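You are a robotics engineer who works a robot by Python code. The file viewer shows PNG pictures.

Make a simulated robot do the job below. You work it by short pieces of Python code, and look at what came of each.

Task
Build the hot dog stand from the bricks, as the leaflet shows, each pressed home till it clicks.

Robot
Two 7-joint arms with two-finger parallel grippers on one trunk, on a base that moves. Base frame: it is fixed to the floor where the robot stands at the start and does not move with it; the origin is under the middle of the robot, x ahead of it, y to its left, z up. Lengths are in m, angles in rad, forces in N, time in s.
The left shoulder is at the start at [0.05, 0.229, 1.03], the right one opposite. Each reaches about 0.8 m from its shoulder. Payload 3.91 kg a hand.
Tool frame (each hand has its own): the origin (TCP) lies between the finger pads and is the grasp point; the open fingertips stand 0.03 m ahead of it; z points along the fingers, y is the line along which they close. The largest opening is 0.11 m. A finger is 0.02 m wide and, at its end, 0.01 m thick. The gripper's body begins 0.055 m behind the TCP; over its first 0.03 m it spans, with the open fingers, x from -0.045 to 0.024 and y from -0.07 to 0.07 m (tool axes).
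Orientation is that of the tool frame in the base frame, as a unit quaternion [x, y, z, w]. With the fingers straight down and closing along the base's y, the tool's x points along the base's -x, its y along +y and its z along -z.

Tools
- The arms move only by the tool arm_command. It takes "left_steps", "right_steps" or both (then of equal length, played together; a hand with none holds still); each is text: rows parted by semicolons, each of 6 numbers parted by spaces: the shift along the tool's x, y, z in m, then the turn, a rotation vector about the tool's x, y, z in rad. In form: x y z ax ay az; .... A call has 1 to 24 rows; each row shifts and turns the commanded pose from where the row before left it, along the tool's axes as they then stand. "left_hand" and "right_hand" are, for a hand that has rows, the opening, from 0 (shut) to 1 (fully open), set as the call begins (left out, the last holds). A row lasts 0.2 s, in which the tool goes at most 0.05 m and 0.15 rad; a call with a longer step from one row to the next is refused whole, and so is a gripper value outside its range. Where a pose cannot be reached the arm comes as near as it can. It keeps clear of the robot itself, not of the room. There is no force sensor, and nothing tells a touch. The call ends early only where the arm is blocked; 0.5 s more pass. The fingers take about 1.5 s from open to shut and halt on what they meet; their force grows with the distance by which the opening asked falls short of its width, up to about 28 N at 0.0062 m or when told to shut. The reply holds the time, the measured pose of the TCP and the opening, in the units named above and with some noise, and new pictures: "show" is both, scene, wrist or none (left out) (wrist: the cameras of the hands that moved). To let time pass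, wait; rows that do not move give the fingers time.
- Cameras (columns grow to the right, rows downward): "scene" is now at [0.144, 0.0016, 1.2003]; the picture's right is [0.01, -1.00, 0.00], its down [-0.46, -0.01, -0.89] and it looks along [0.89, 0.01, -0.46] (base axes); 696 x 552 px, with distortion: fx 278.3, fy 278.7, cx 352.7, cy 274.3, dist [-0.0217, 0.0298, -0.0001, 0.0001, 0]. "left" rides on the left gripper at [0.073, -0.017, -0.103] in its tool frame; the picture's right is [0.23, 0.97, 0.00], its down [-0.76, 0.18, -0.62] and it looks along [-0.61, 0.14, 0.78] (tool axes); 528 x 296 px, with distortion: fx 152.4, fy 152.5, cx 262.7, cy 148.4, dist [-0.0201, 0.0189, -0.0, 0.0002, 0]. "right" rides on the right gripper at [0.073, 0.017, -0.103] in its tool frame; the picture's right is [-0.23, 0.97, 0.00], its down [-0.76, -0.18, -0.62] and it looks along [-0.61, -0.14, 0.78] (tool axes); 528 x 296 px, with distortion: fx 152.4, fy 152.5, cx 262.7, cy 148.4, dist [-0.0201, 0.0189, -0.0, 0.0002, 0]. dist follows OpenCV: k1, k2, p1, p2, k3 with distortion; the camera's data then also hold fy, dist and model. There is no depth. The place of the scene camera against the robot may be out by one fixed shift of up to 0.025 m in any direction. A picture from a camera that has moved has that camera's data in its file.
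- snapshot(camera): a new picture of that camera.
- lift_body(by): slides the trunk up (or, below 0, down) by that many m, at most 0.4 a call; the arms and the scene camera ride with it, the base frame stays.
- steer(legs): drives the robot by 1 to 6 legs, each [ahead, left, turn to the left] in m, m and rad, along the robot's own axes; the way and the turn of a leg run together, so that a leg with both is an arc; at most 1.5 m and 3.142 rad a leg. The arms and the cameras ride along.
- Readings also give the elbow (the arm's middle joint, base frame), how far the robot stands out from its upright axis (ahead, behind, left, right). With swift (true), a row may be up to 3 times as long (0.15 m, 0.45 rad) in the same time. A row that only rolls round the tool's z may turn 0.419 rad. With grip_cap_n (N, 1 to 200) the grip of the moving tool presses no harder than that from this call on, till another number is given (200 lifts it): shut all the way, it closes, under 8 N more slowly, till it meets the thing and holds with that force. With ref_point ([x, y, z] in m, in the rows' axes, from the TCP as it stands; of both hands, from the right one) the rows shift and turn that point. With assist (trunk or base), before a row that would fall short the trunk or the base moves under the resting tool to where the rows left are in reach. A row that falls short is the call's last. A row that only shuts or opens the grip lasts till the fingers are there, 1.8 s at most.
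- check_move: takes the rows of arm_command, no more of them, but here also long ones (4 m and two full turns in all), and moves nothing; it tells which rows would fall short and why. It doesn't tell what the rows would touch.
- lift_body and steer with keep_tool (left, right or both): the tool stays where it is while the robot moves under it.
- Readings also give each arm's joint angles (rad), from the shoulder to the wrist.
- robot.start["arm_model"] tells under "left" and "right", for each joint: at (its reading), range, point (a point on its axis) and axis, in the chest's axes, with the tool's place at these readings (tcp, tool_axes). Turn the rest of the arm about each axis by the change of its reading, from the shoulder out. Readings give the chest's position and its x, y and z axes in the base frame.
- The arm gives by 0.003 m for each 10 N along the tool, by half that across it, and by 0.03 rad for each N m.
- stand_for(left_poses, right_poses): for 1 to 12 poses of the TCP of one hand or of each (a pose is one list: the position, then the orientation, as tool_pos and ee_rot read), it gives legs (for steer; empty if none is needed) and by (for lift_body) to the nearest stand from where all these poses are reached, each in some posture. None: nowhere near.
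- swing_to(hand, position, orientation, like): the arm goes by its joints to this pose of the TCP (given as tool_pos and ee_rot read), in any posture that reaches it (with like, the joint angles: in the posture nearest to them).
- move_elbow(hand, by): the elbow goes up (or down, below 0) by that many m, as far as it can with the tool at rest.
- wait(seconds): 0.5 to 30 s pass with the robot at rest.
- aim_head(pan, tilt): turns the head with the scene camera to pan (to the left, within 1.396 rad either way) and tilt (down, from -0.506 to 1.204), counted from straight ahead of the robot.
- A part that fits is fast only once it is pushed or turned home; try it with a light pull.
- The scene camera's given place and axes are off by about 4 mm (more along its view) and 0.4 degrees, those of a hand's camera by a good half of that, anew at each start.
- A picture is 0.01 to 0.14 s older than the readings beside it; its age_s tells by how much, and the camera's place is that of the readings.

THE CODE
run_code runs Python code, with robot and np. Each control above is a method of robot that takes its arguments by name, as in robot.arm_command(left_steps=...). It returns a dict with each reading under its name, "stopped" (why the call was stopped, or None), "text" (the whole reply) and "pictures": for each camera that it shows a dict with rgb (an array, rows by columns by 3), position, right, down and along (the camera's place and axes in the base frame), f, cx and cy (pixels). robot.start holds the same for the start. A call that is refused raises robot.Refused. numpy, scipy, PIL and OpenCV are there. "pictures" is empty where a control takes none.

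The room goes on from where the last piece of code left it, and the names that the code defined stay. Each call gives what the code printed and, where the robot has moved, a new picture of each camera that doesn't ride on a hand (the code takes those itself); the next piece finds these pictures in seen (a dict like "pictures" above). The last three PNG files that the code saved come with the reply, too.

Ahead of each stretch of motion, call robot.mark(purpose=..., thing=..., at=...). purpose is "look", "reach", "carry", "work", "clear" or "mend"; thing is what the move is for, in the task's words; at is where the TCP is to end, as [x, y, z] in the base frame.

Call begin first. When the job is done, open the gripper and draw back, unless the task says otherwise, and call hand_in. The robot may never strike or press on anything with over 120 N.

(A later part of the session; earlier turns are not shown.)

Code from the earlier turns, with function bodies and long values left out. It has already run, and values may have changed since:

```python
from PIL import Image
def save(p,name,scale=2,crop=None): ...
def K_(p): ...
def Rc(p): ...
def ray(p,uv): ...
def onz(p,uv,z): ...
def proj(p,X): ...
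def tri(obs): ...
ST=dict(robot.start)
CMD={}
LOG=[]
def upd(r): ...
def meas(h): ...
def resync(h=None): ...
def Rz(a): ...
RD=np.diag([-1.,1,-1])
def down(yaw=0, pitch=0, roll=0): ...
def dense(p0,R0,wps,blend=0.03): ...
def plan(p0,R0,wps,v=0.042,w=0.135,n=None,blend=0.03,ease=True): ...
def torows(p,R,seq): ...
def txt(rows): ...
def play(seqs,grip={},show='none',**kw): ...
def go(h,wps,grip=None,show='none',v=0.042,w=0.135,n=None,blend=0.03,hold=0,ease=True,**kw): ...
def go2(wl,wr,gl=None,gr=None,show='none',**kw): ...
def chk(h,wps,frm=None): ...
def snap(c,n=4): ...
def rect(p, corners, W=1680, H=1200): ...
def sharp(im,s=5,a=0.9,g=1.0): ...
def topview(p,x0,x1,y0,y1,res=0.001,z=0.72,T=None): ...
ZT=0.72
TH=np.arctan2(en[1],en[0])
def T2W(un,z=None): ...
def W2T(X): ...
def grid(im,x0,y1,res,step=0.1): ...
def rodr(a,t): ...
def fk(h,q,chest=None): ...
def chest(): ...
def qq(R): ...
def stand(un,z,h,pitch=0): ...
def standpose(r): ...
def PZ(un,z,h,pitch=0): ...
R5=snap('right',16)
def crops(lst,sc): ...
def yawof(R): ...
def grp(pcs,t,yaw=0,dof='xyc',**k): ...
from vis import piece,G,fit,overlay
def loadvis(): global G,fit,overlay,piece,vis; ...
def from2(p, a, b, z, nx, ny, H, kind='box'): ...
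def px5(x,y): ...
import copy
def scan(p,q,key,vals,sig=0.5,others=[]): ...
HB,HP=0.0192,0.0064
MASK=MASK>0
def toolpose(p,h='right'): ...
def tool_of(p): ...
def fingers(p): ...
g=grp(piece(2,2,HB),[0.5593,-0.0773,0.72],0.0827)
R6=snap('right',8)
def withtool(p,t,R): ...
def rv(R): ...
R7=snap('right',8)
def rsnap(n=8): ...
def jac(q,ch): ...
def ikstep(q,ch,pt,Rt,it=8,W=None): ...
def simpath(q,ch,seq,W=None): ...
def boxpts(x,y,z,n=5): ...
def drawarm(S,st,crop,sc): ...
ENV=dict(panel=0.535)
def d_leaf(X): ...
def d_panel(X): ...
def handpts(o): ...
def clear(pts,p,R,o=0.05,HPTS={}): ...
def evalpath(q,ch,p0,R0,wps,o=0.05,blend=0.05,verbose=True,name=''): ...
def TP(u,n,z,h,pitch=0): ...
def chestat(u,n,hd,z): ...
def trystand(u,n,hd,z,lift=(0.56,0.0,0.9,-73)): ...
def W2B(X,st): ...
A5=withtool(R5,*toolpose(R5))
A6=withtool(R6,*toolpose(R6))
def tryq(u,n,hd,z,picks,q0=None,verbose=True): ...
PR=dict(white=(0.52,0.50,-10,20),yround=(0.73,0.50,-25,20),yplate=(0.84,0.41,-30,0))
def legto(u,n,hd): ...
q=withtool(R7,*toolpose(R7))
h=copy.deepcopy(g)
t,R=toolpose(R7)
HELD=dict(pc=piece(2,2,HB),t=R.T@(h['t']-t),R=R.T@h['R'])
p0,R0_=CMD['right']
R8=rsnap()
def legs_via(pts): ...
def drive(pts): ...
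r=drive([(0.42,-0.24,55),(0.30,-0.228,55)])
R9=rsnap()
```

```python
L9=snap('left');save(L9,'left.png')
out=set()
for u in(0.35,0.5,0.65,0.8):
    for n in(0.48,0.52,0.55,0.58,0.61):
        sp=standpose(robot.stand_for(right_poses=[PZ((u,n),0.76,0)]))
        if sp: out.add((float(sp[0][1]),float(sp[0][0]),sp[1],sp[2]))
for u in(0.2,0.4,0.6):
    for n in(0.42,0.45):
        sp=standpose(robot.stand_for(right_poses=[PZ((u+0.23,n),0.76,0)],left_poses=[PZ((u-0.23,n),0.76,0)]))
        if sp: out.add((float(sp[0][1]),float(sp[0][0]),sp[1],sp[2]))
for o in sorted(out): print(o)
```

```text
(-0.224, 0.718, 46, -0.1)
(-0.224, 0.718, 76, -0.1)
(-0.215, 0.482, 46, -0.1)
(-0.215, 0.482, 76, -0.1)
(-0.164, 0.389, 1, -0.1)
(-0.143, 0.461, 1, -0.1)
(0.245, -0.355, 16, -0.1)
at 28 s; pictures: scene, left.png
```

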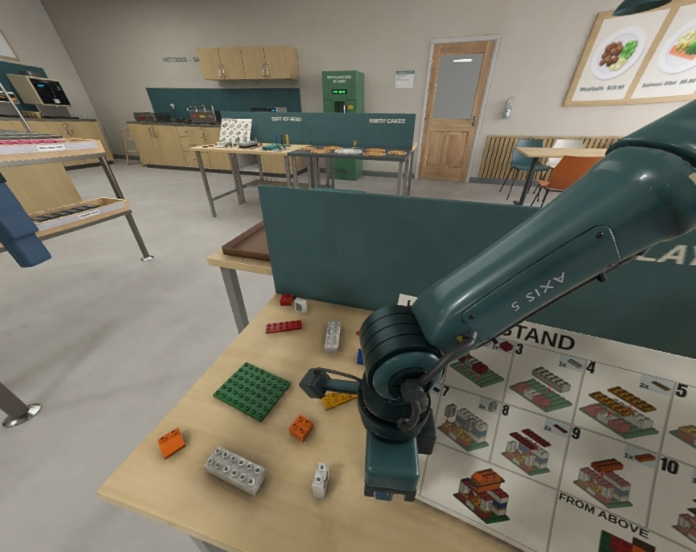

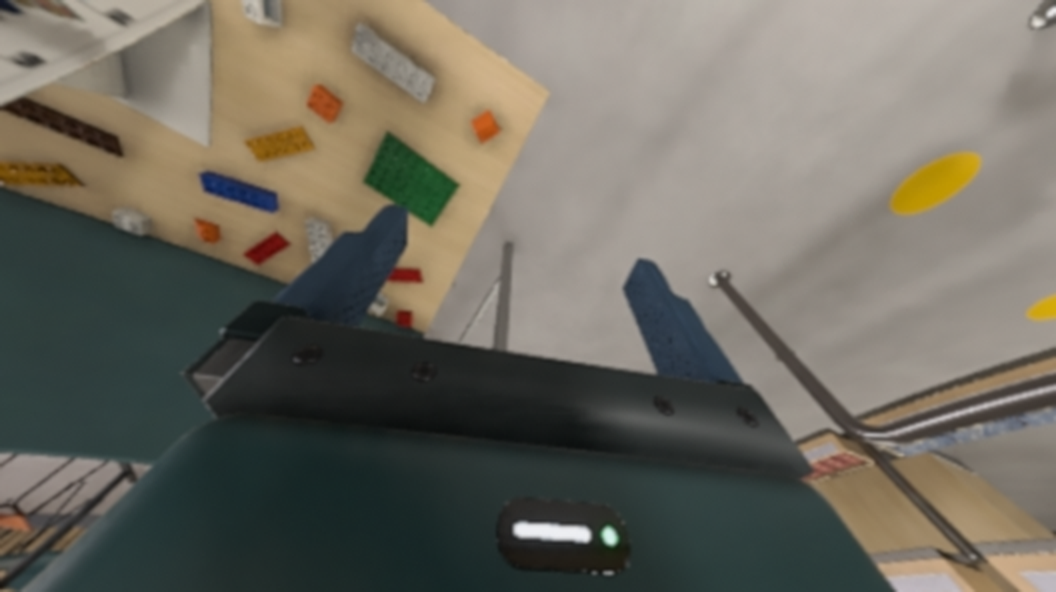

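```python
robot.mark(purpose='mend',thing='red 2x2 brick',at=[0.80,0.38,0.764])
r=drive([(0.45,-0.255,16.3),(0.29,-0.262,60)][:1]+[(0.37,-0.256,60),(0.29,-0.247,60)])
R10=rsnap();S10=snap('scene',6);save(R10,'right.png')
```

```text
STOPPED: stopped in leg 2: the robot was blocked (the scanner: something stands in the base's way); the commanded pose is now the measured one
base [ 0.4101 -0.2482] 1.0785 37.57293892440341 hand [0.2497 0.0081] 0.8694 -58.29006971829597 t 34.3
at 34 s; pictures: scene, right.png
```

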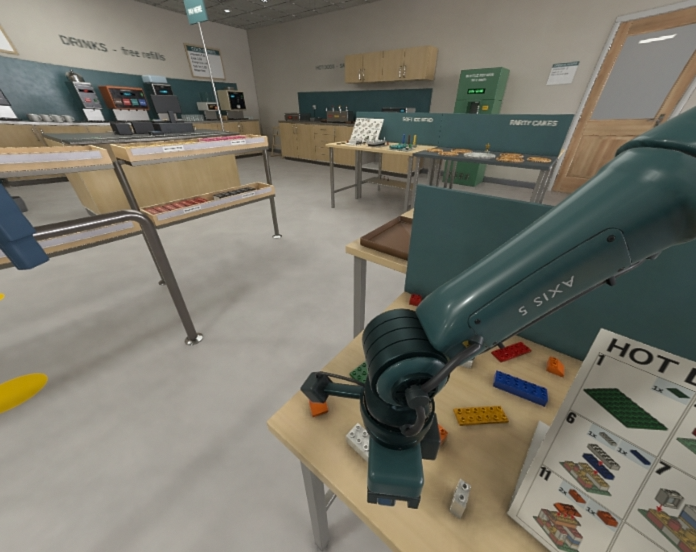

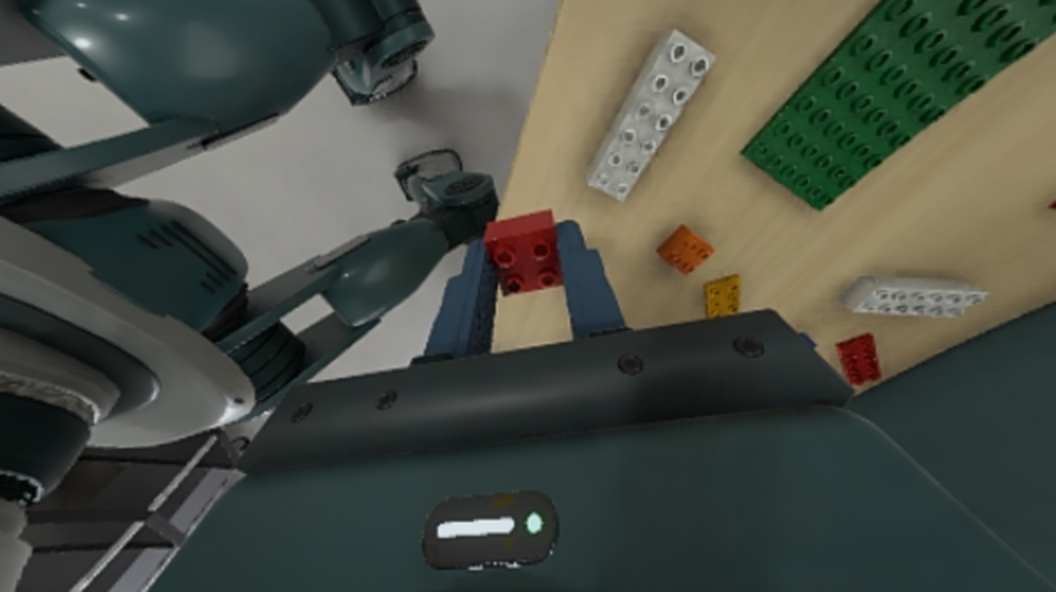

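```python
def loc(i0,j0,nx,ny,z): return np.array([(i0+nx/2-4)*0.016,(j0+ny/2-3)*0.016,z])
MODEL=grp([piece(8,6,HP,name='base')],[0.835,0.327,ZT],-1.9445)
m=copy.deepcopy(MODEL);c=onz(R10,[(370,76),(410,104.5)],ZT+HP);print(c,np.linalg.norm(c[0]-c[1]))
d=c[1]-c[0];a=np.arctan2(d[1],d[0])-np.pi/2;m['R']=Rz(a);m['t']=np.r_[(c.mean(0)-0.064*m['R'][:,0])[:2],ZT]
f=fit(R10,[m,fingers(R10)],MASK);print(m['t'],yawof(m['R']),f['cost'],f['sd'])
m2=copy.deepcopy(m);m2['dof']='xyzc';f=fit(R10,[m2,fingers(R10)],MASK,sched=(0.5,0,0,0,0));print(m2['t'],yawof(m2['R']),f['cost'],f['sd'])
MODEL=m
def Tinv(R,t): return R.T,-R.T@t
def toolfor(Rb,tb):
    R=Rb@HELD['R'].T;return tb-R@HELD['t'],R
# the 2x2 is symmetric: rename its axes so that its x is the tool's -x
HELD['R']=RD.copy();
def target(l,yaw=0,dz=0,dx=0,dy=0,M=None):
    M=M or MODEL;return M['R']@Rz(yaw),M['t']+M['R']@(l+[dx,dy,dz])
l=loc(5,0,2,2,HP)
ph,Rh=toolfor(*target(l,dz=0.010));print(ph,W2T(ph),np.degrees(yawof(Rh@RD)-TH))
wps=[(ph+[0,0,0.045],Rh),(ph,Rh)]
evalpath(ST['right_joint angles'],chest(),*CMD['right'],wps,name='hover');chk('right',wps)
robot.mark(purpose='carry',thing='red 2x2 brick',at=(ph-[0,0,0.01]).tolist())
go('right',wps,v=0.035)
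def heldgrp(p,dof='xyc'):
    t,R=tool_of(p);return dict(pcs=[HELD['pc']],t=t+R@HELD['t'],R=R@HELD['R'],dof=dof)
def fitboth(p,sched=(1.5,0.8,0,0,0),show=True,mdof='xyc',hdof='xyc',sc=6,name='a.png'):
    m=copy.deepcopy(MODEL);m['dof']=mdof;h=heldgrp(p,hdof);gs=[m,h,fingers(p)];f=fit(p,gs,MASK,sched=sched)
    t,R=tool_of(p)
    print('model',m['t'],'yaw %.4f'%yawof(m['R']),'| held in tool',np.round(R.T@(h['t']-t)*1e3,2),'| cost %.2f'%f['cost'],'step',np.abs(f['step']).max())
    if show: Image.fromarray(overlay(p,gs,sc=sc,pad=4)).save(name)
    return m,h,f
def rel(m,h,l,yaw=0):
    e=m['R'].T@(h['t']-m['t'])-l;r=rv(m['R'].T@h['R']@Rz(-yaw));print('   off target mm',np.round(e*1e3,2),'rot mrad',np.round(r*1e3,1));return e,r
P=rsnap();m,h,f=fitboth(P);rel(m,h,l)
m3,h3,f=fitboth(P,mdof='xyzc',hdof='xyzc',show=False);rel(m3,h3,l)
```

```text
[[0.7562 0.2892 0.7264]
 [0.8464 0.2546 0.7264]] 0.09653611662113862
[0.8264 0.3298 0.72  ] -1.9502769141247125 0.5202442584968912 {(0, 'x'): 0.02, (0, 'y'): 0.02, (0, 'c'): 0.42}
[0.8278 0.3298 0.7185] -1.950483098774386 0.4948203985420663 {(0, 'x'): 0.08, (0, 'y'): 0.02, (0, 'z'): 0.08, (0, 'c'): 0.4}
[0.7852 0.3129 0.7731] [0.1523 0.1776] -99.66358864588986
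hover err 0 0 clr(armL,armP,handL,handP) [102. 288. 172. 294.] lim j3 0.20 q [ 1.83  0.11 -2.37  1.41 -1.1   0.9   0.27] dq 0.07
every row is in reach
right at [0.7851 0.3118 0.773 ] err mm [-0.1 -1.1 -0.1] rot mrad [ 1. -4.  2.] open 0.0305 t 36.3
model [0.8281 0.3283 0.72  ] yaw -1.9489 | held in tool [-1.09  0.11 36.7 ] | cost 0.48 step 0.35
   off target mm [ 0.25 -1.59  9.9 ] rot mrad [3.9 2.2 6.1]
model [0.828  0.3285 0.7207] yaw -1.9490 | held in tool [-1.12  0.1  36.76] | cost 0.45 step 0.09
   off target mm [ 0.37 -1.51  9.1 ] rot mrad [3.9 2.2 6.1]
at 36 s; pictures: scene, a.png
```

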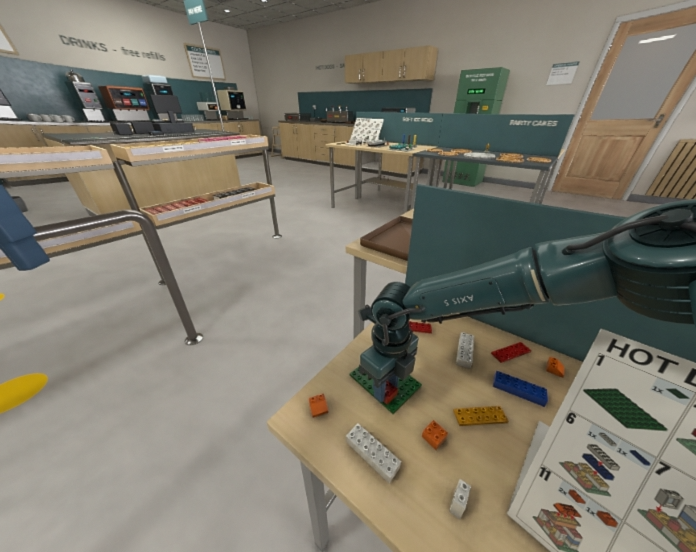

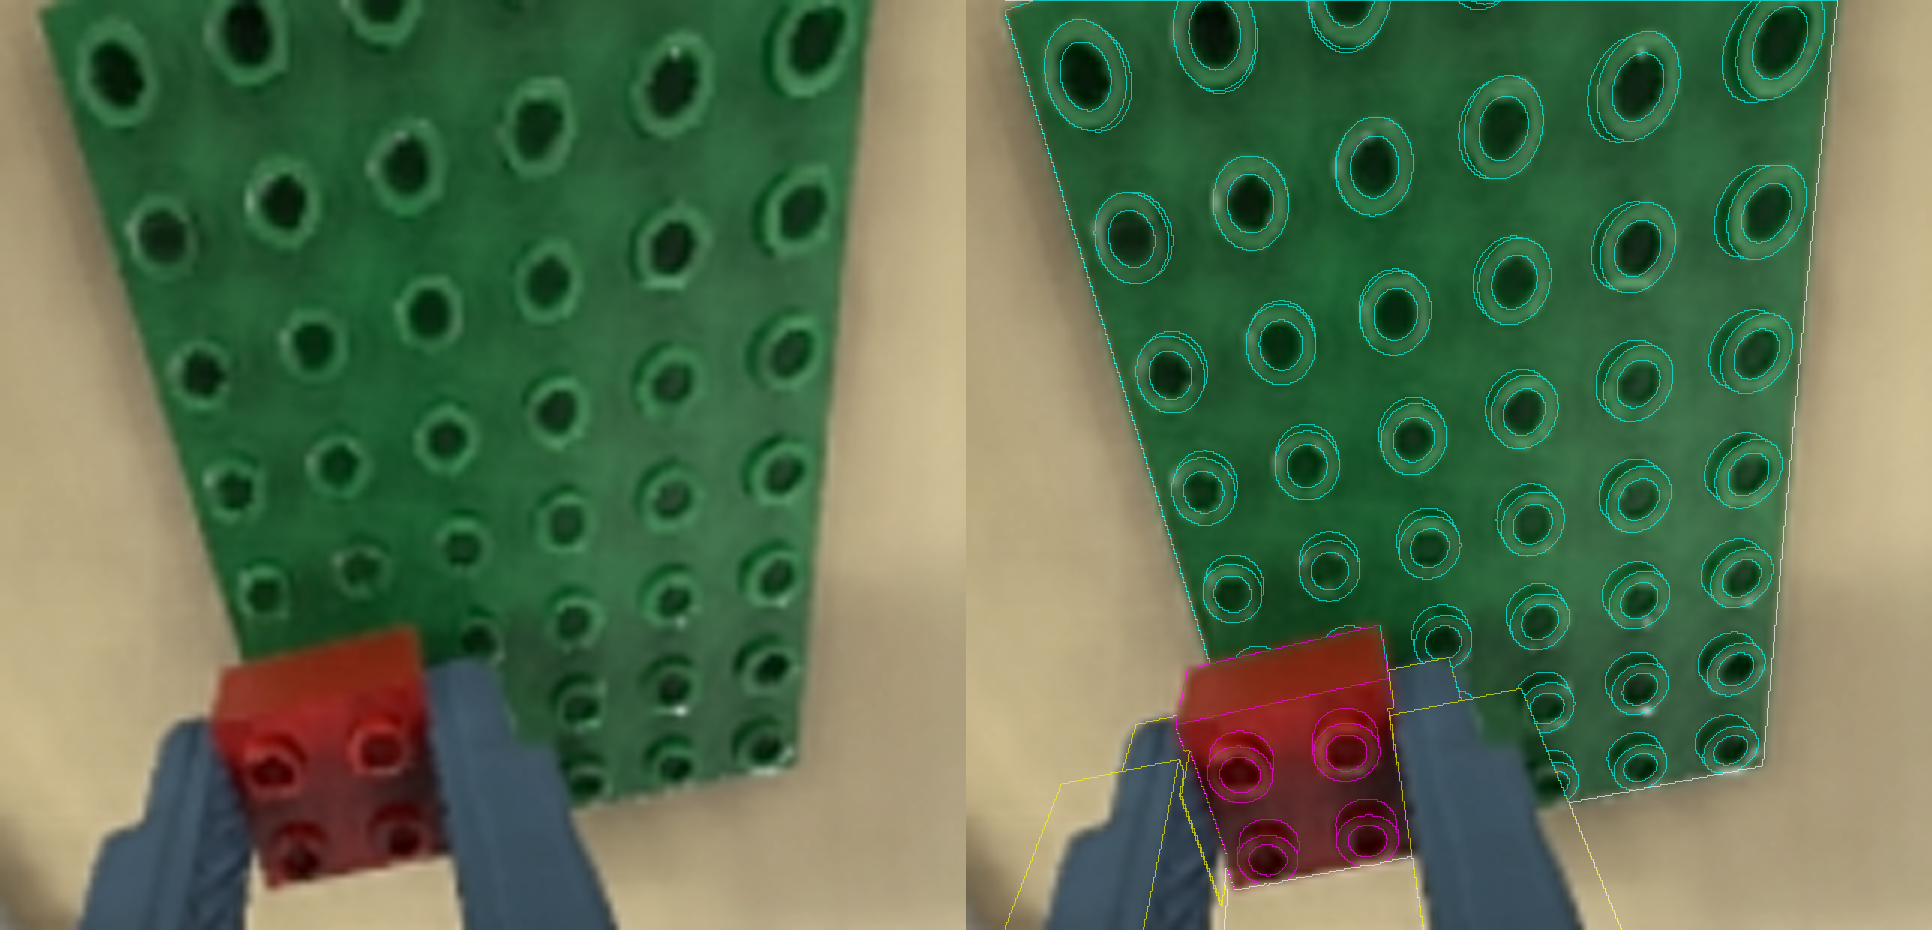

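```python
for p in (R10,P):
    m6=copy.deepcopy(m if p is P else MODEL);m6['dof']='xyzabc';f=fit(p,[m6,fingers(p)]+([dict(h,dof='')] if p is P else []),MASK,sched=(0,0,0,0,0,0))
    t,R=tool_of(p);print(m6['t'],'tilt in tool axes',np.round(R.T@rv(m6['R']@Rz(-yawof(m6['R'])))*1e3,1),f['cost'],f['sd'])
def correct(p,m,h,l,yaw=0,dz=0,dx=0,dy=0,level=True):
    # commanded pose that brings the held piece to the target, from what this picture shows
    t,R=tool_of(p);Rb,tb=target(l,yaw,dz,dx,dy,m)
    Rh=R.T@h['R'];th=R.T@(h['t']-t)
    Rn=Rb@Rh.T
    if not level: Rn=Rz(yawof(Rb)-yawof(h['R']))@R
    tn=tb-Rn@th
    c,C=CMD['right'];return c+(tn-t),(Rn@R.T)@C
MODEL=dict(m,dof='xyc')
robot.mark(purpose='carry',thing='red 2x2 brick',at=(ph-[0,0,0.01]).tolist())
w=correct(P,m,h,l,dz=0.006);go('right',[w],n=2)
P=rsnap();m,h,f=fitboth(P,sched=(0.5,0,0,0),show=False);rel(m,h,l)
```

```text
[0.8271 0.3298 0.7193] tilt in tool axes [ 1.8 11.8 -0.1] 0.4753129773507658 {(0, 'x'): 0.13, (0, 'y'): 0.02, (0, 'z'): 0.13, (0, 'a'): 0.74, (0, 'b'): 0.76, (0, 'c'): 0.49}
[0.8281 0.3285 0.7207] tilt in tool axes [-0.9  1.4  0. ] 0.41600888352899007 {(0, 'x'): 0.01, (0, 'y'): 0.01, (0, 'z'): 0.04, (0, 'a'): 0.74, (0, 'b'): 1.04, (0, 'c'): 0.24}
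right at [0.7879 0.313  0.7701] err mm [1.  0.5 0.9] rot mrad [-2. -8. -1.] open 0.0305 t 37.0
model [0.8287 0.3289 0.72  ] yaw -1.9477 | held in tool [-1.1   0.15 36.7 ] | cost 0.51 step 0.07
   off target mm [-1.09  0.26  7.  ] rot mrad [ 4.4 -0.6 -6.9]
at 37 s; pictures: scene
```

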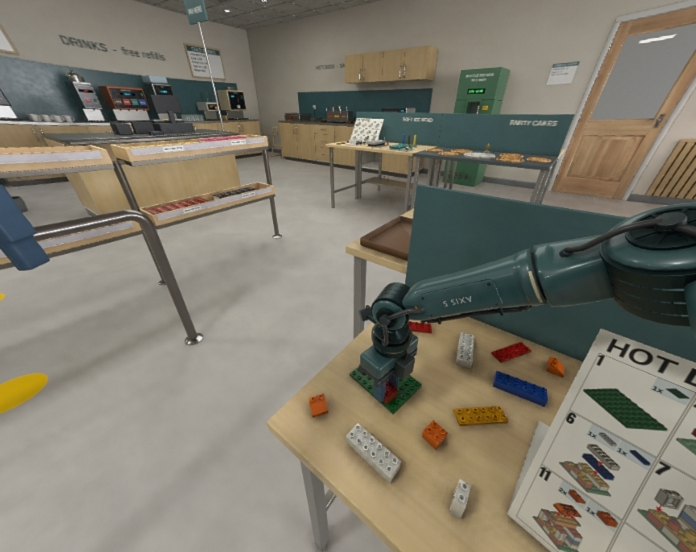

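```python
MODEL=dict(m,dof='xyc')
def status():
    p,R=meas('right');print('t',ST['time'],'err',np.round((p-CMD['right'][0])*1e3,1),np.round(rv(R@CMD['right'][1].T)*1e3,0),'q',ST['right_joint angles'],'chest',ST['chest position'])
status()
for i in range(2):
    upd(robot.wait(seconds=0.5));status()
    P=rsnap();m,h,f=fitboth(P,sched=(0.5,0,0,0),show=False);rel(m,h,l)
```

```text
t 37.0 err [1.  0.5 0.9] [-2. -8. -1.] q [1.726, 0.187, -2.22, 1.393, -1.271, 1.004, 0.328] chest [0.3151, 0.1506, 1.08]
t 37.5 err [0.8 0.5 1. ] [-2. -8. -1.] q [1.726, 0.187, -2.22, 1.395, -1.272, 1.004, 0.328] chest [0.315, 0.1506, 1.08]
model [0.8287 0.3289 0.72  ] yaw -1.9482 | held in tool [-1.11  0.12 36.7 ] | cost 0.50 step 0.17
   off target mm [-1.01  0.    7.1 ] rot mrad [ 4.4 -0.6 -9.3]
t 38.0 err [0.9 0.5 1.1] [-2. -8. -1.] q [1.728, 0.187, -2.22, 1.395, -1.272, 1.004, 0.328] chest [0.315, 0.1506, 1.08]
model [0.8287 0.3289 0.72  ] yaw -1.9485 | held in tool [-1.11  0.1  36.7 ] | cost 0.52 step 0.25
   off target mm [-1.02  0.06  7.2 ] rot mrad [ 4.4 -0.6 -7.1]
at 38 s; pictures: scene
```

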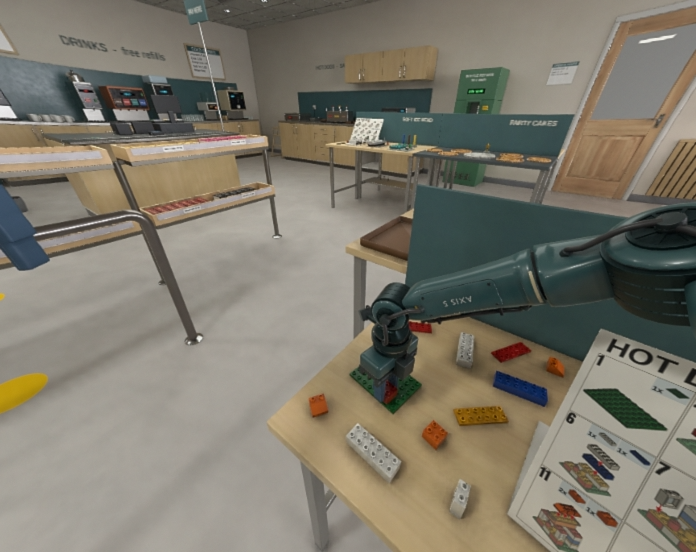

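```python
print([p['st']['right_joint angles'] for p in LOG[-4:]])
robot.mark(purpose='work',thing='red 2x2 brick',at=(ph-[0,0,0.01]).tolist())
w1=correct(P,m,h,l,dz=0.006,level=False);w2=correct(P,m,h,l,dz=0.002,level=False)
play({'right':[w1,w2]});status()
P=rsnap();m,h,f=fitboth(P,sched=(0.5,0,0,0),show=False);rel(m,h,l)
m3,h3,f=fitboth(P,sched=(0,0,0,0),mdof='xyzc',hdof='xyzc',show=False);rel(m3,h3,l)
```

```text
[[1.737, 0.192, -2.218, 1.41, -1.272, 1.004, 0.328], [1.726, 0.187, -2.22, 1.393, -1.271, 1.004, 0.328], [1.726, 0.187, -2.22, 1.395, -1.272, 1.004, 0.328], [1.728, 0.187, -2.22, 1.395, -1.272, 1.004, 0.328]]
right at [0.7879 0.3118 0.7665] err mm [1.4 0.2 2.5] rot mrad [-4.  2.  1.] open 0.0305 t 38.7
t 38.7 err [1.4 0.2 2.5] [-4.  2.  1.] q [1.717, 0.19, -2.218, 1.386, -1.269, 1.007, 0.307] chest [0.3145, 0.1503, 1.0802]
model [0.8284 0.3295 0.72  ] yaw -1.9479 | held in tool [-1.11  0.07 36.7 ] | cost 0.45 step 0.12
   off target mm [0.71 0.75 3.41] rot mrad [-4.5 -6.6  3. ]
model [0.8284 0.3295 0.72  ] yaw -1.9479 | held in tool [-1.15  0.05 36.78] | cost 0.45 step 0.12
   off target mm [0.74 0.73 3.36] rot mrad [-4.5 -6.6  2.8]
at 39 s; pictures: scene
```

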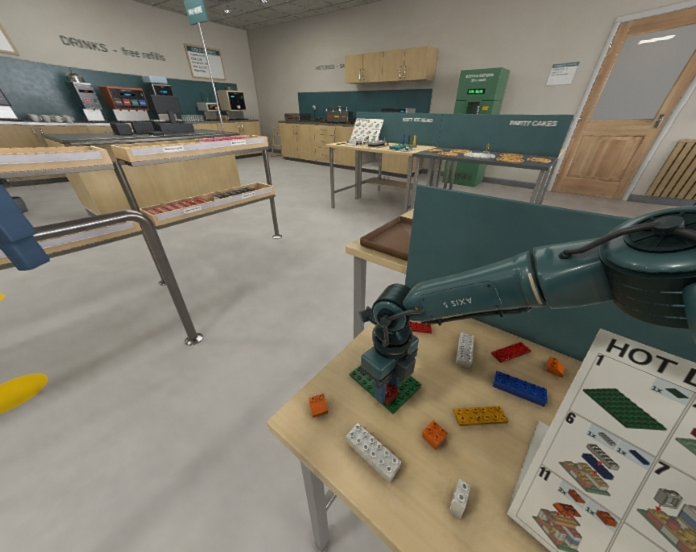

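```python
def nudge(dx,dy,dz,n=2,hold=0,dyaw=0):
    c,C=CMD['right'];go('right',[(c+MODEL['R']@np.array([dx,dy,dz])*1e-3,Rz(dyaw)@C)],n=n,hold=hold,ease=False)
MODEL=dict(m,dof='xyc')
nudge(-0.5,-0.5,-4,n=2)
P=rsnap();m,h,f=fitboth(P,sched=(0.5,0,0,0),mdof='xyzc',hdof='xyzc',show=False);rel(m,h,l)
```

```text
right at [0.788  0.3123 0.7665] err mm [1.8 0.  6.5] rot mrad [-2.  3.  1.] open 0.0305 t 39.2
model [0.8285 0.33   0.72  ] yaw -1.9481 | held in tool [-1.15  0.06 36.75] | cost 0.44 step 0.13
   off target mm [0.73 0.73 3.34] rot mrad [-6.1 -5.5  3.2]
at 39 s; pictures: scene
```

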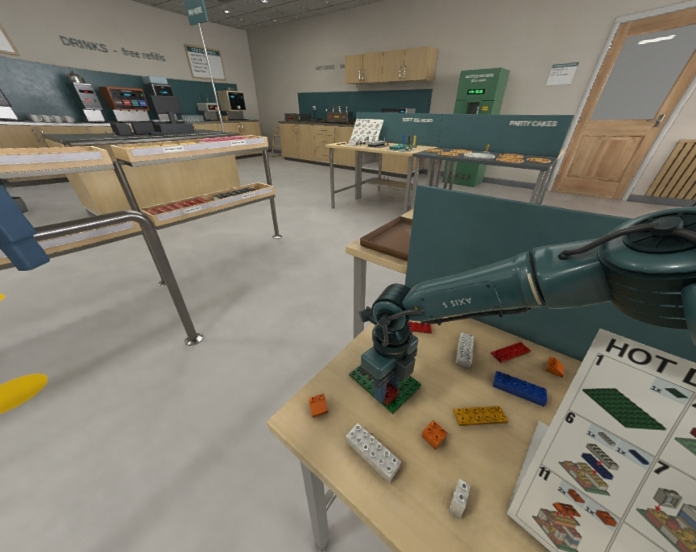

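```python
c,C=CMD['right'];Rm=MODEL['R']
play({'right':[(c+[0,0,0.004],C),(c+Rm@[-0.0004,-0.0004,0.004],C),(c+Rm@[-0.0008,-0.0008,0.004],C)]});status()
P=rsnap();m,h,f=fitboth(P,sched=(0.5,0,0,0),mdof='xyzc',hdof='xyzc',show=False);rel(m,h,l)
```

```text
right at [0.7882 0.3138 0.7662] err mm [2.5 0.5 2.2] rot mrad [-2. -1.  1.] open 0.0305 t 40.0
t 40.0 err [2.5 0.5 2.2] [-2. -1.  1.] q [1.716, 0.187, -2.217, 1.384, -1.271, 1.007, 0.312] chest [0.3158, 0.15, 1.081]
model [0.8288 0.3315 0.7199] yaw -1.9476 | held in tool [-1.12  0.06 36.7 ] | cost 0.45 step 0.77
   off target mm [0.6  0.73 3.16] rot mrad [-2.2 -3.3  0.2]
at 40 s; pictures: scene
```

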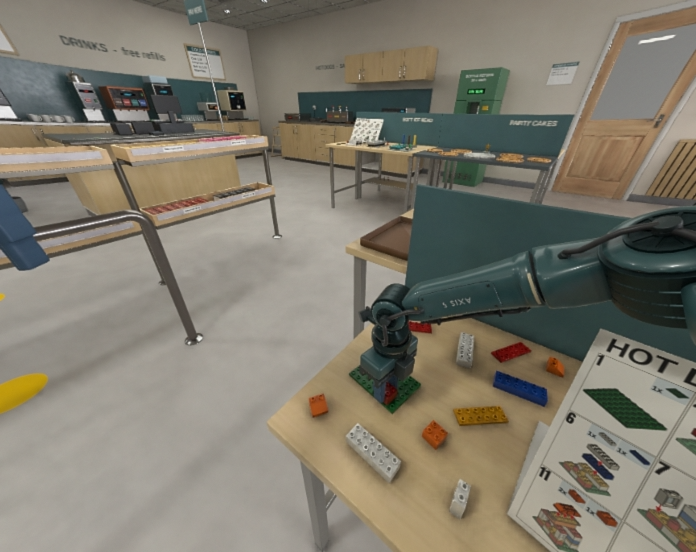

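```python
P=rsnap(16)
m,h,f=fitboth(P,sched=(0,0,0,0,0,0),mdof='xyzabc',hdof='xyzabc',show=False);rel(m,h,l);print(f['sd'])
Image.fromarray(overlay(P,[m,h],roi=(225,75,305,160),sc=11)).save('a.png')
S=snap('scene',16);save(S,'b.png',12,(345,350,430,420))
```

```text
model [0.8288 0.3315 0.7198] yaw -1.9476 | held in tool [-1.07  0.29 36.54] | cost 0.45 step 1.49
   off target mm [0.63 0.96 3.46] rot mrad [ 7.7 -7.8  4.8]
{(0, 'x'): 0.01, (0, 'y'): 0.01, (0, 'z'): 0.04, (0, 'a'): 0.73, (0, 'b'): 1.04, (0, 'c'): 0.24, (1, 'x'): 0.24, (1, 'y'): 0.16, (1, 'z'): 0.31, (1, 'a'): 6.3, (1, 'b'): 8.54, (1, 'c'): 6.6}
at 40 s; pictures: a.png, b.png
```

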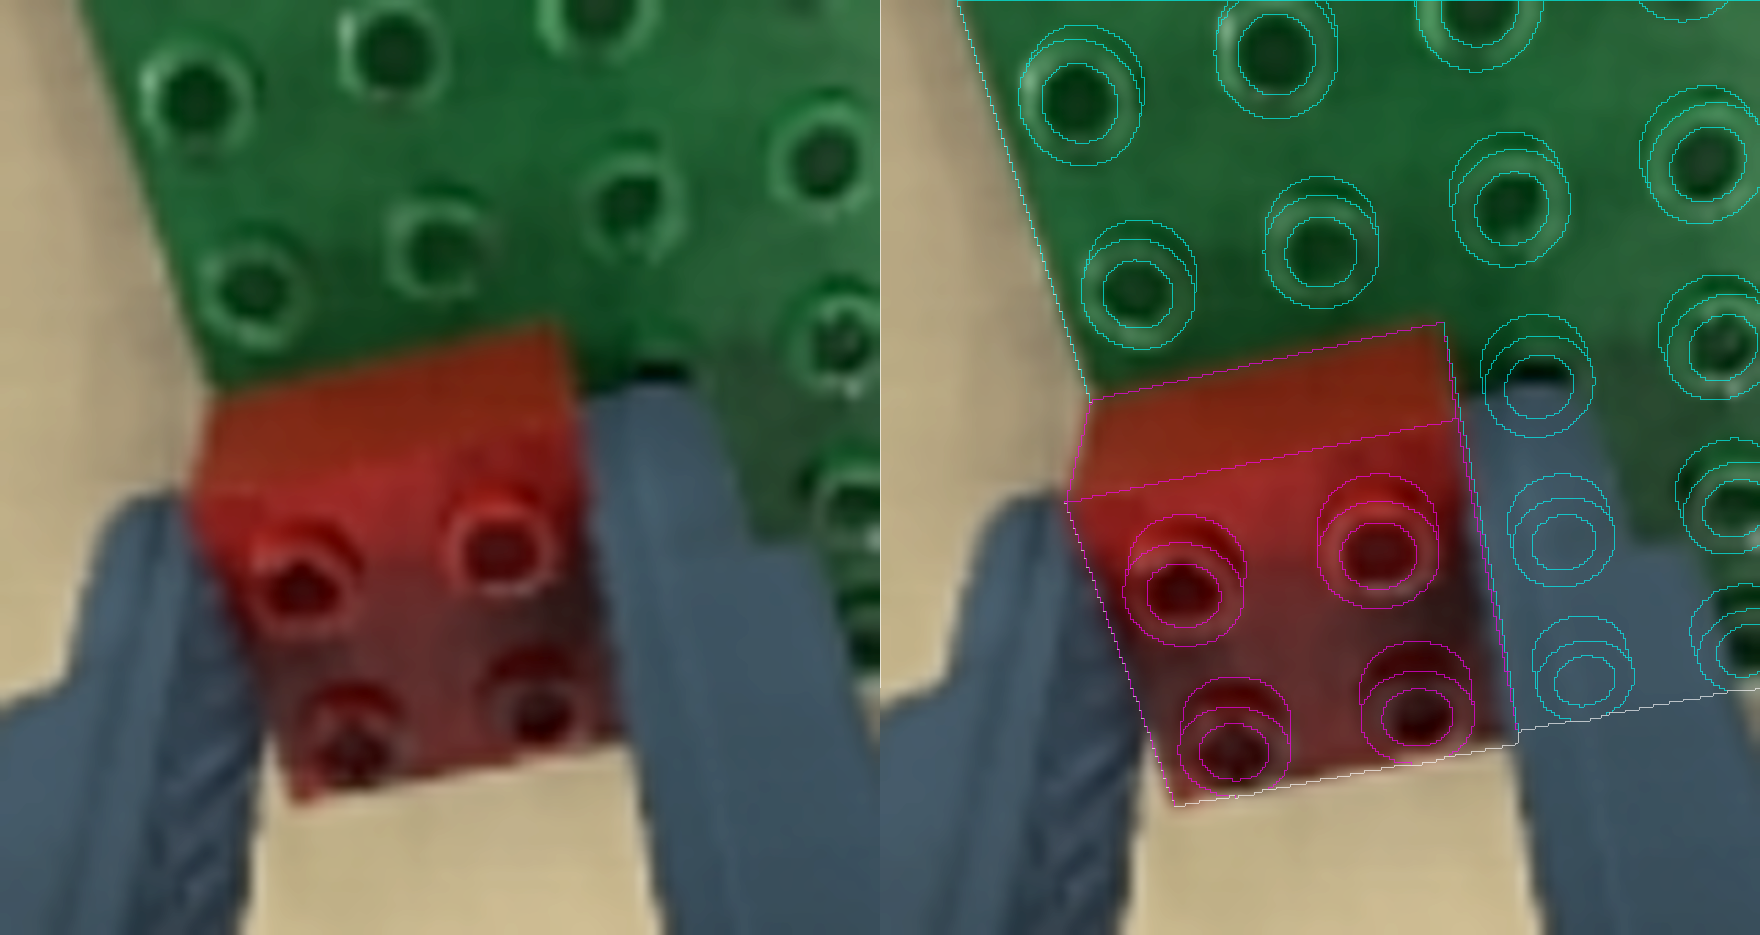

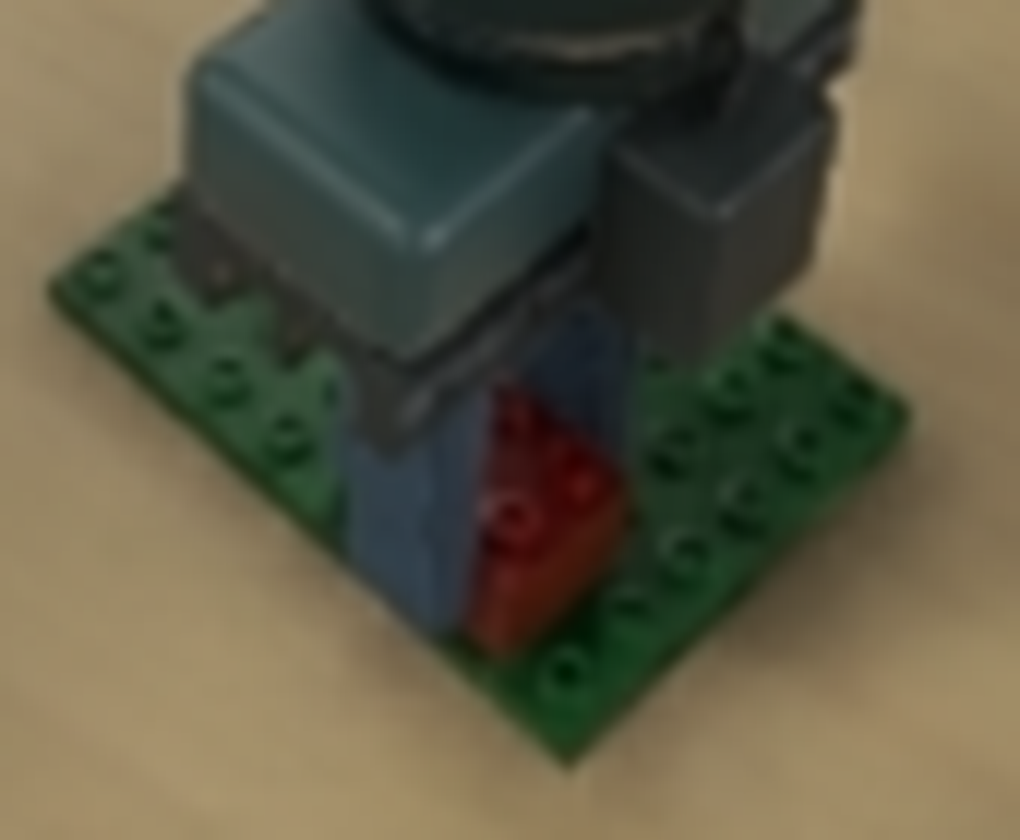

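```python
MODEL=dict(m,dof='xyc');MODEL['R']=Rz(yawof(m['R']));MODEL['t'][2]=ZT
nudge(0,0,-7.5,n=3);status()
P=rsnap();m,h,f=fitboth(P,sched=(0.5,0,0,0),mdof='xyzc',hdof='xyzc',show=False);rel(m,h,l)
```

```text
right at [0.7882 0.314  0.7658] err mm [2.5 0.7 9.3] rot mrad [2. 1. 1.] open 0.0304 t 40.9
t 40.9 err [2.5 0.7 9.3] [2. 1. 1.] q [1.71, 0.187, -2.213, 1.377, -1.269, 1.007, 0.307] chest [0.3148, 0.1495, 1.0812]
model [0.8286 0.3318 0.7198] yaw -1.9481 | held in tool [-1.21  0.14 36.6 ] | cost 0.43 step 0.43
   off target mm [0.72 0.93 3.  ] rot mrad [-5.6 -1.1  9. ]
at 41 s; pictures: scene
```

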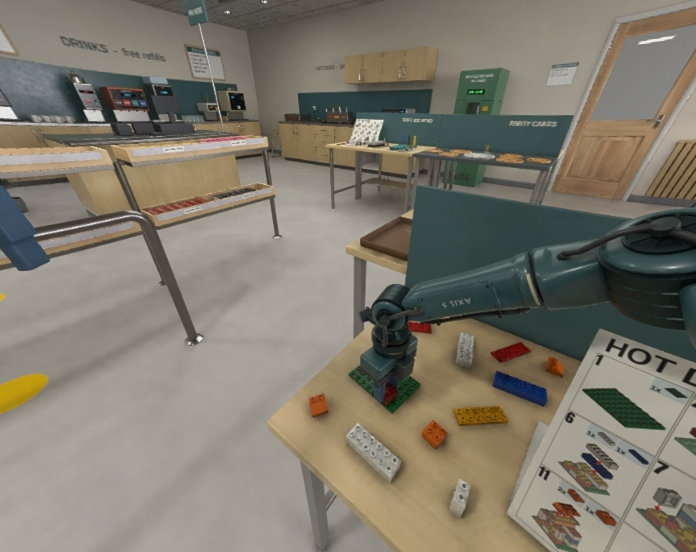

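```python
MODEL=dict(m,dof='xyc');MODEL['t'][2]=ZT
robot.mark(purpose='mend',thing='red 2x2 brick',at=(ph-[0,0,0.01]).tolist())
TR=[]
def meas_rel(l,yaw=0,sched=(0.8,0,0,0),**k):
    global P,m,h,f,MODEL
    P=rsnap();m,h,f=fitboth(P,sched=sched,**{'show':False,**k});e,r=rel(m,h,l,yaw)
    MODEL=dict(m,dof='xyc',t=np.r_[m['t'][:2],ZT],R=Rz(yawof(m['R'])))
    TR.append(dict(cmd=CMD['right'],meas=meas('right'),q=np.array(ST['right_joint angles']),e=e,r=r,m=(m['t'].copy(),m['R'].copy()),st=P['st']));return e,r
nudge(0,0,11.5,n=3);status()
e,r=meas_rel(l,mdof='xyzc',hdof='xyzc',sched=(1.5,0.8,0,0,0))
```

```text
right at [0.7873 0.3125 0.7675] err mm [ 1.6 -0.8 -0.5] rot mrad [-3.  1.  1.] open 0.0306 t 41.9
t 41.9 err [ 1.6 -0.8 -0.5] [-3.  1.  1.] q [1.717, 0.187, -2.215, 1.389, -1.272, 1.009, 0.318] chest [0.3154, 0.1509, 1.0807]
model [0.8286 0.33   0.7252] yaw -1.9454 | held in tool [-0.65  0.3  34.84] | cost 0.47 step 0.27
   off target mm [0.2  0.19 1.06] rot mrad [-3.4 -5.  -1.8]
at 42 s; pictures: scene
```

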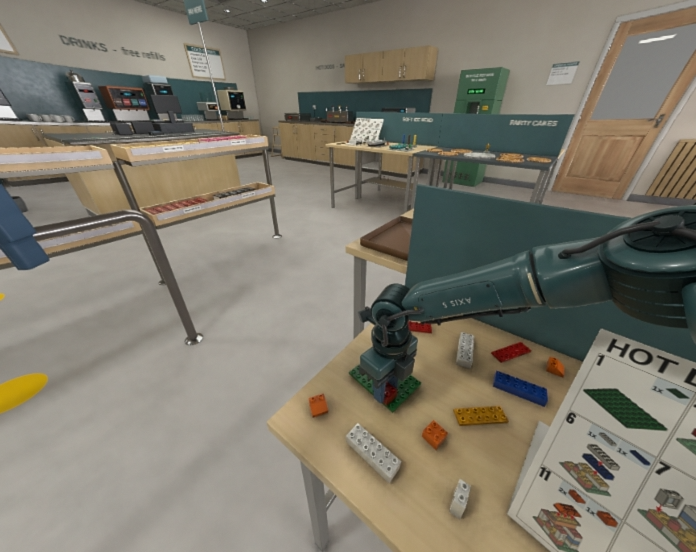

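```python
P=rsnap(16);m=copy.deepcopy(MODEL);m['t'][2]=0.7252;m['dof']='xyzabc'
for z0 in (0.0367,0.035):
    HELD['t'][2]=z0;h=heldgrp(P,'xyzc');f=fit(P,[m,h,fingers(P)],MASK,sched=(0.8,0,0,0,0,0,0));t,R=tool_of(P)
    print(m['t'],rv(m['R']@Rz(-yawof(m['R'])))*1e3,R.T@(h['t']-t),f['cost']);rel(m,h,l)
Image.fromarray(overlay(P,[m,h],roi=(225,75,305,160),sc=9)).save('a.png')
S=snap('scene',16);save(S,'b.png',10,(345,350,430,420))
```

```text
[0.8285 0.33   0.7254] [-2.134   3.9494 -0.005 ] [-0.0009  0.0002  0.0353] 0.4592460917070521
   off target mm [0.4  0.1  0.25] rot mrad [-0.5 -1.5 -0.6]
[0.8285 0.33   0.7254] [-2.1209  3.9692 -0.005 ] [-0.0009  0.0002  0.0353] 0.45931933824402066
   off target mm [0.41 0.09 0.24] rot mrad [-0.5 -1.5 -0.2]
at 42 s; pictures: a.png, b.png
```

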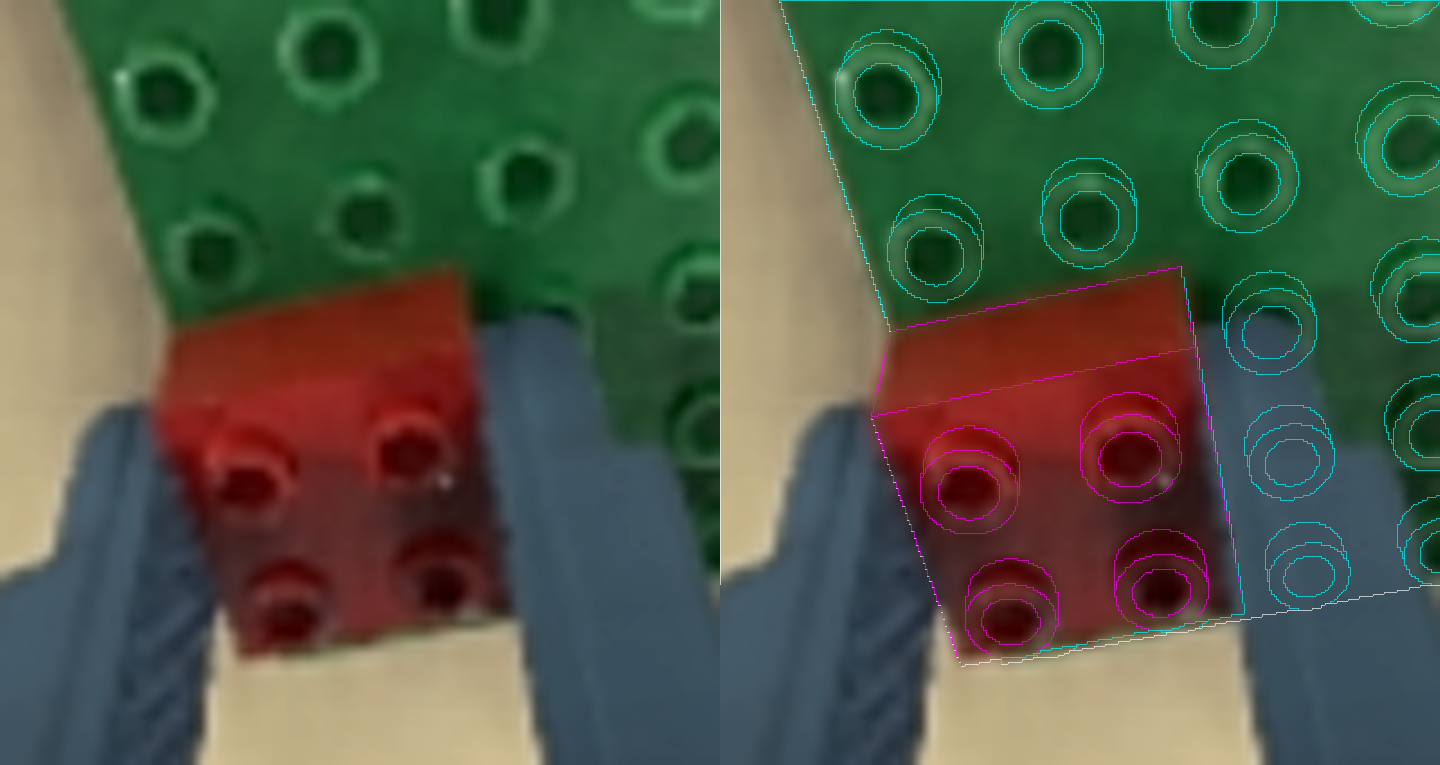

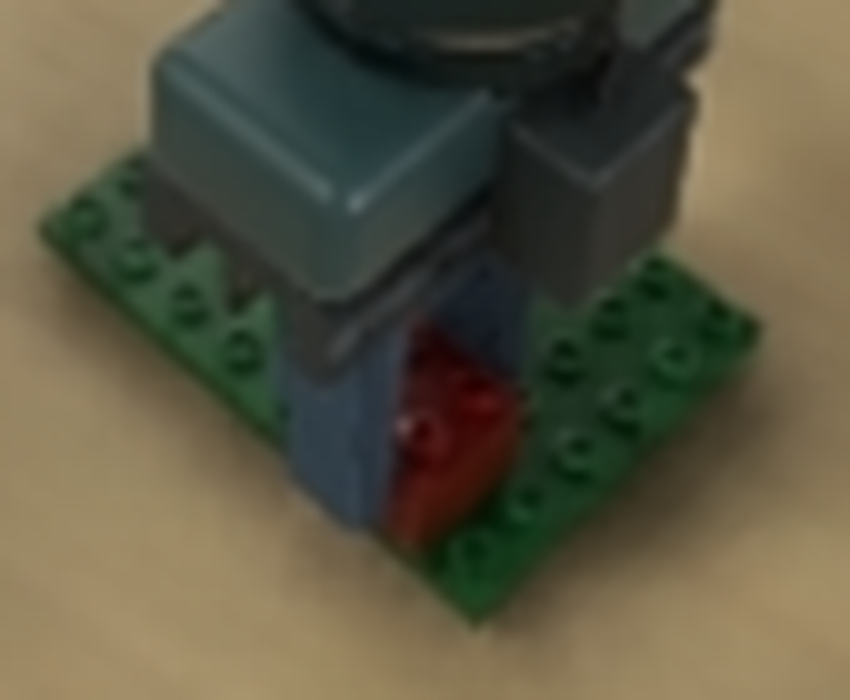

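```python
robot.mark(purpose='work',thing='red 2x2 brick',at=(CMD['right'][0]-[0,0,0.006]).tolist())
nudge(0,0,-6.3,n=2)
P=rsnap();m,h,f=fitboth(P,sched=(0.8,0,0,0),mdof='xyzc',hdof='xyzc',show=False);rel(m,h,l)
MODEL=dict(m,dof='xyc',t=np.r_[m['t'][:2],ZT],R=Rz(yawof(m['R'])));MODEL['pcs'].append(piece(2,2,HB,t=l,name='redA'))
a=grid(topview(L9,-0.05,0.95,0.25,0.60,0.0006,0.73),-0.05,0.60,0.0006,0.05)
b=grid(topview(S10,-0.05,0.95,0.25,0.60,0.0006,0.73),-0.05,0.60,0.0006,0.05)
Image.fromarray(np.vstack([a,b])).save('a.png')
```

```text
right at [0.7864 0.3141 0.7619] err mm [0.7 0.8 0.2] rot mrad [ 1. -4.  1.] open 0.0306 t 42.6
model [0.8279 0.3317 0.7201] yaw -1.9455 | held in tool [-0.86  0.18 35.35] | cost 0.46 step 0.28
   off target mm [0.38 0.02 0.03] rot mrad [0.  0.  2.4]
at 43 s; pictures: scene, a.png
```

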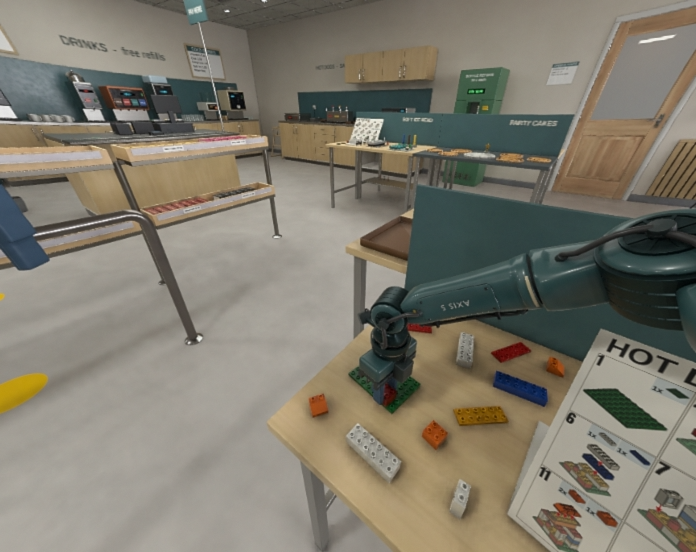

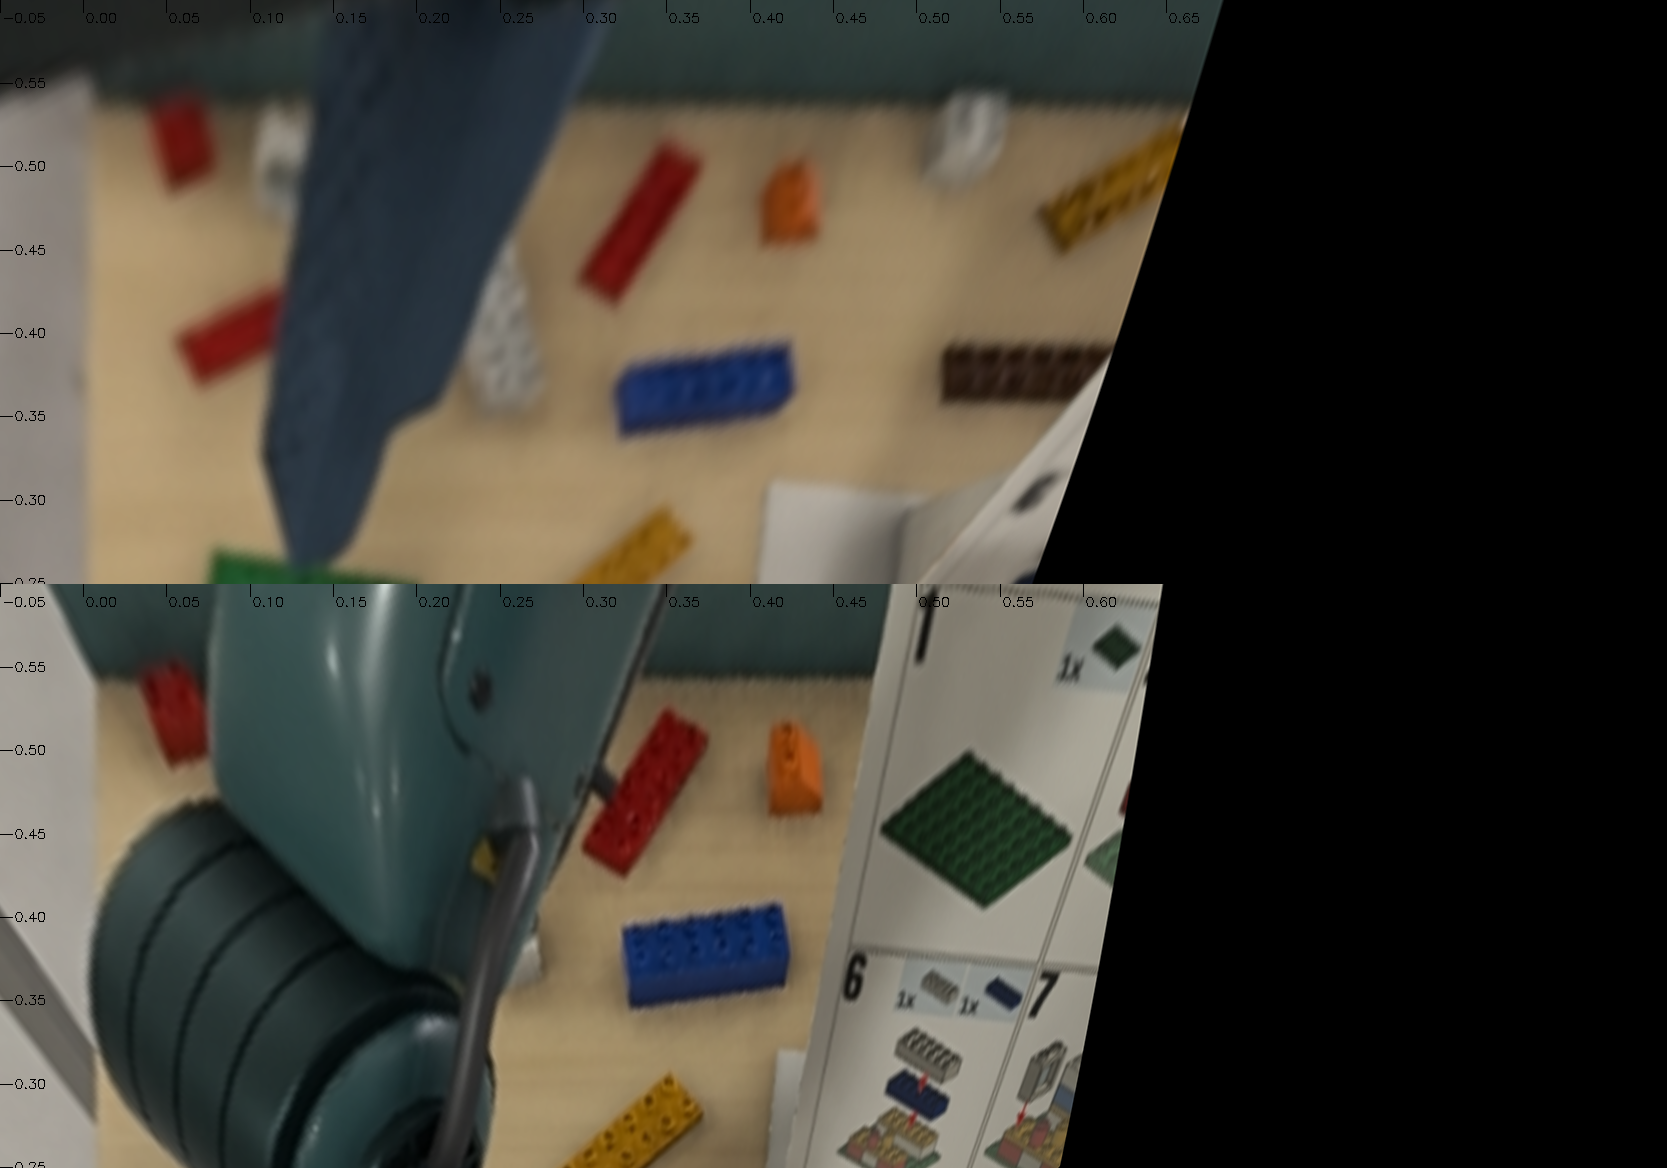

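```python
ENV['panel']=0.545
def cur(): return ST['right_joint angles'],chest(),*CMD['right']
p0,R0_=CMD['right']
for dz in(0,0.06,0.1):
    c,Rb=chest();ch=(c+[0,0,dz],Rb)
    for hh in(0,-15):
        w=[(p0+[0,0,0.06],R0_),TP(0.27,0.40,0.88,-40,5),TP(0.42,0.43,0.87,hh,12),TP(0.527,0.485,0.81,hh,15),TP(0.527,0.51,0.757,hh,15)]
        evalpath(ST['right_joint angles'],ch,p0+[0,0,dz],R0_,w,name='%.2f %d'%(dz,hh))
```

```text
0.00 0 err 0 0 clr(armL,armP,handL,handP) [14. 29. 21.  4.] lim j3 0.33 q [ 1.62  1.02 -2.21  1.04 -1.4   0.86 -2.46] dq 0.11
0.00 -15 err 0 0 clr(armL,armP,handL,handP) [16. 27. 31.  0.] lim j3 0.30 q [ 1.63  0.99 -2.24  1.02 -1.43  0.91 -2.16] dq 0.11
0.06 0 err 0 0 clr(armL,armP,handL,handP) [30. 29. 21.  4.] lim j3 0.30 q [ 1.44  0.94 -2.19  0.9  -1.31  0.75 -2.52] dq 0.11
0.06 -15 err 0 0 clr(armL,armP,handL,handP) [31. 27. 31.  0.] lim j3 0.27 q [ 1.45  0.9  -2.22  0.87 -1.35  0.79 -2.21] dq 0.11
0.10 0 err 0 0 clr(armL,armP,handL,handP) [33. 29. 21.  4.] lim j3 0.29 q [ 1.3   0.86 -2.14  0.75 -1.23  0.7  -2.6 ] dq 0.13
0.10 -15 err 0 0 clr(armL,armP,handL,handP) [33. 27. 31.  0.] lim j3 0.26 q [ 1.31  0.82 -2.18  0.72 -1.27  0.74 -2.28] dq 0.13
at 43 s; pictures: none, as the robot has not moved
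```

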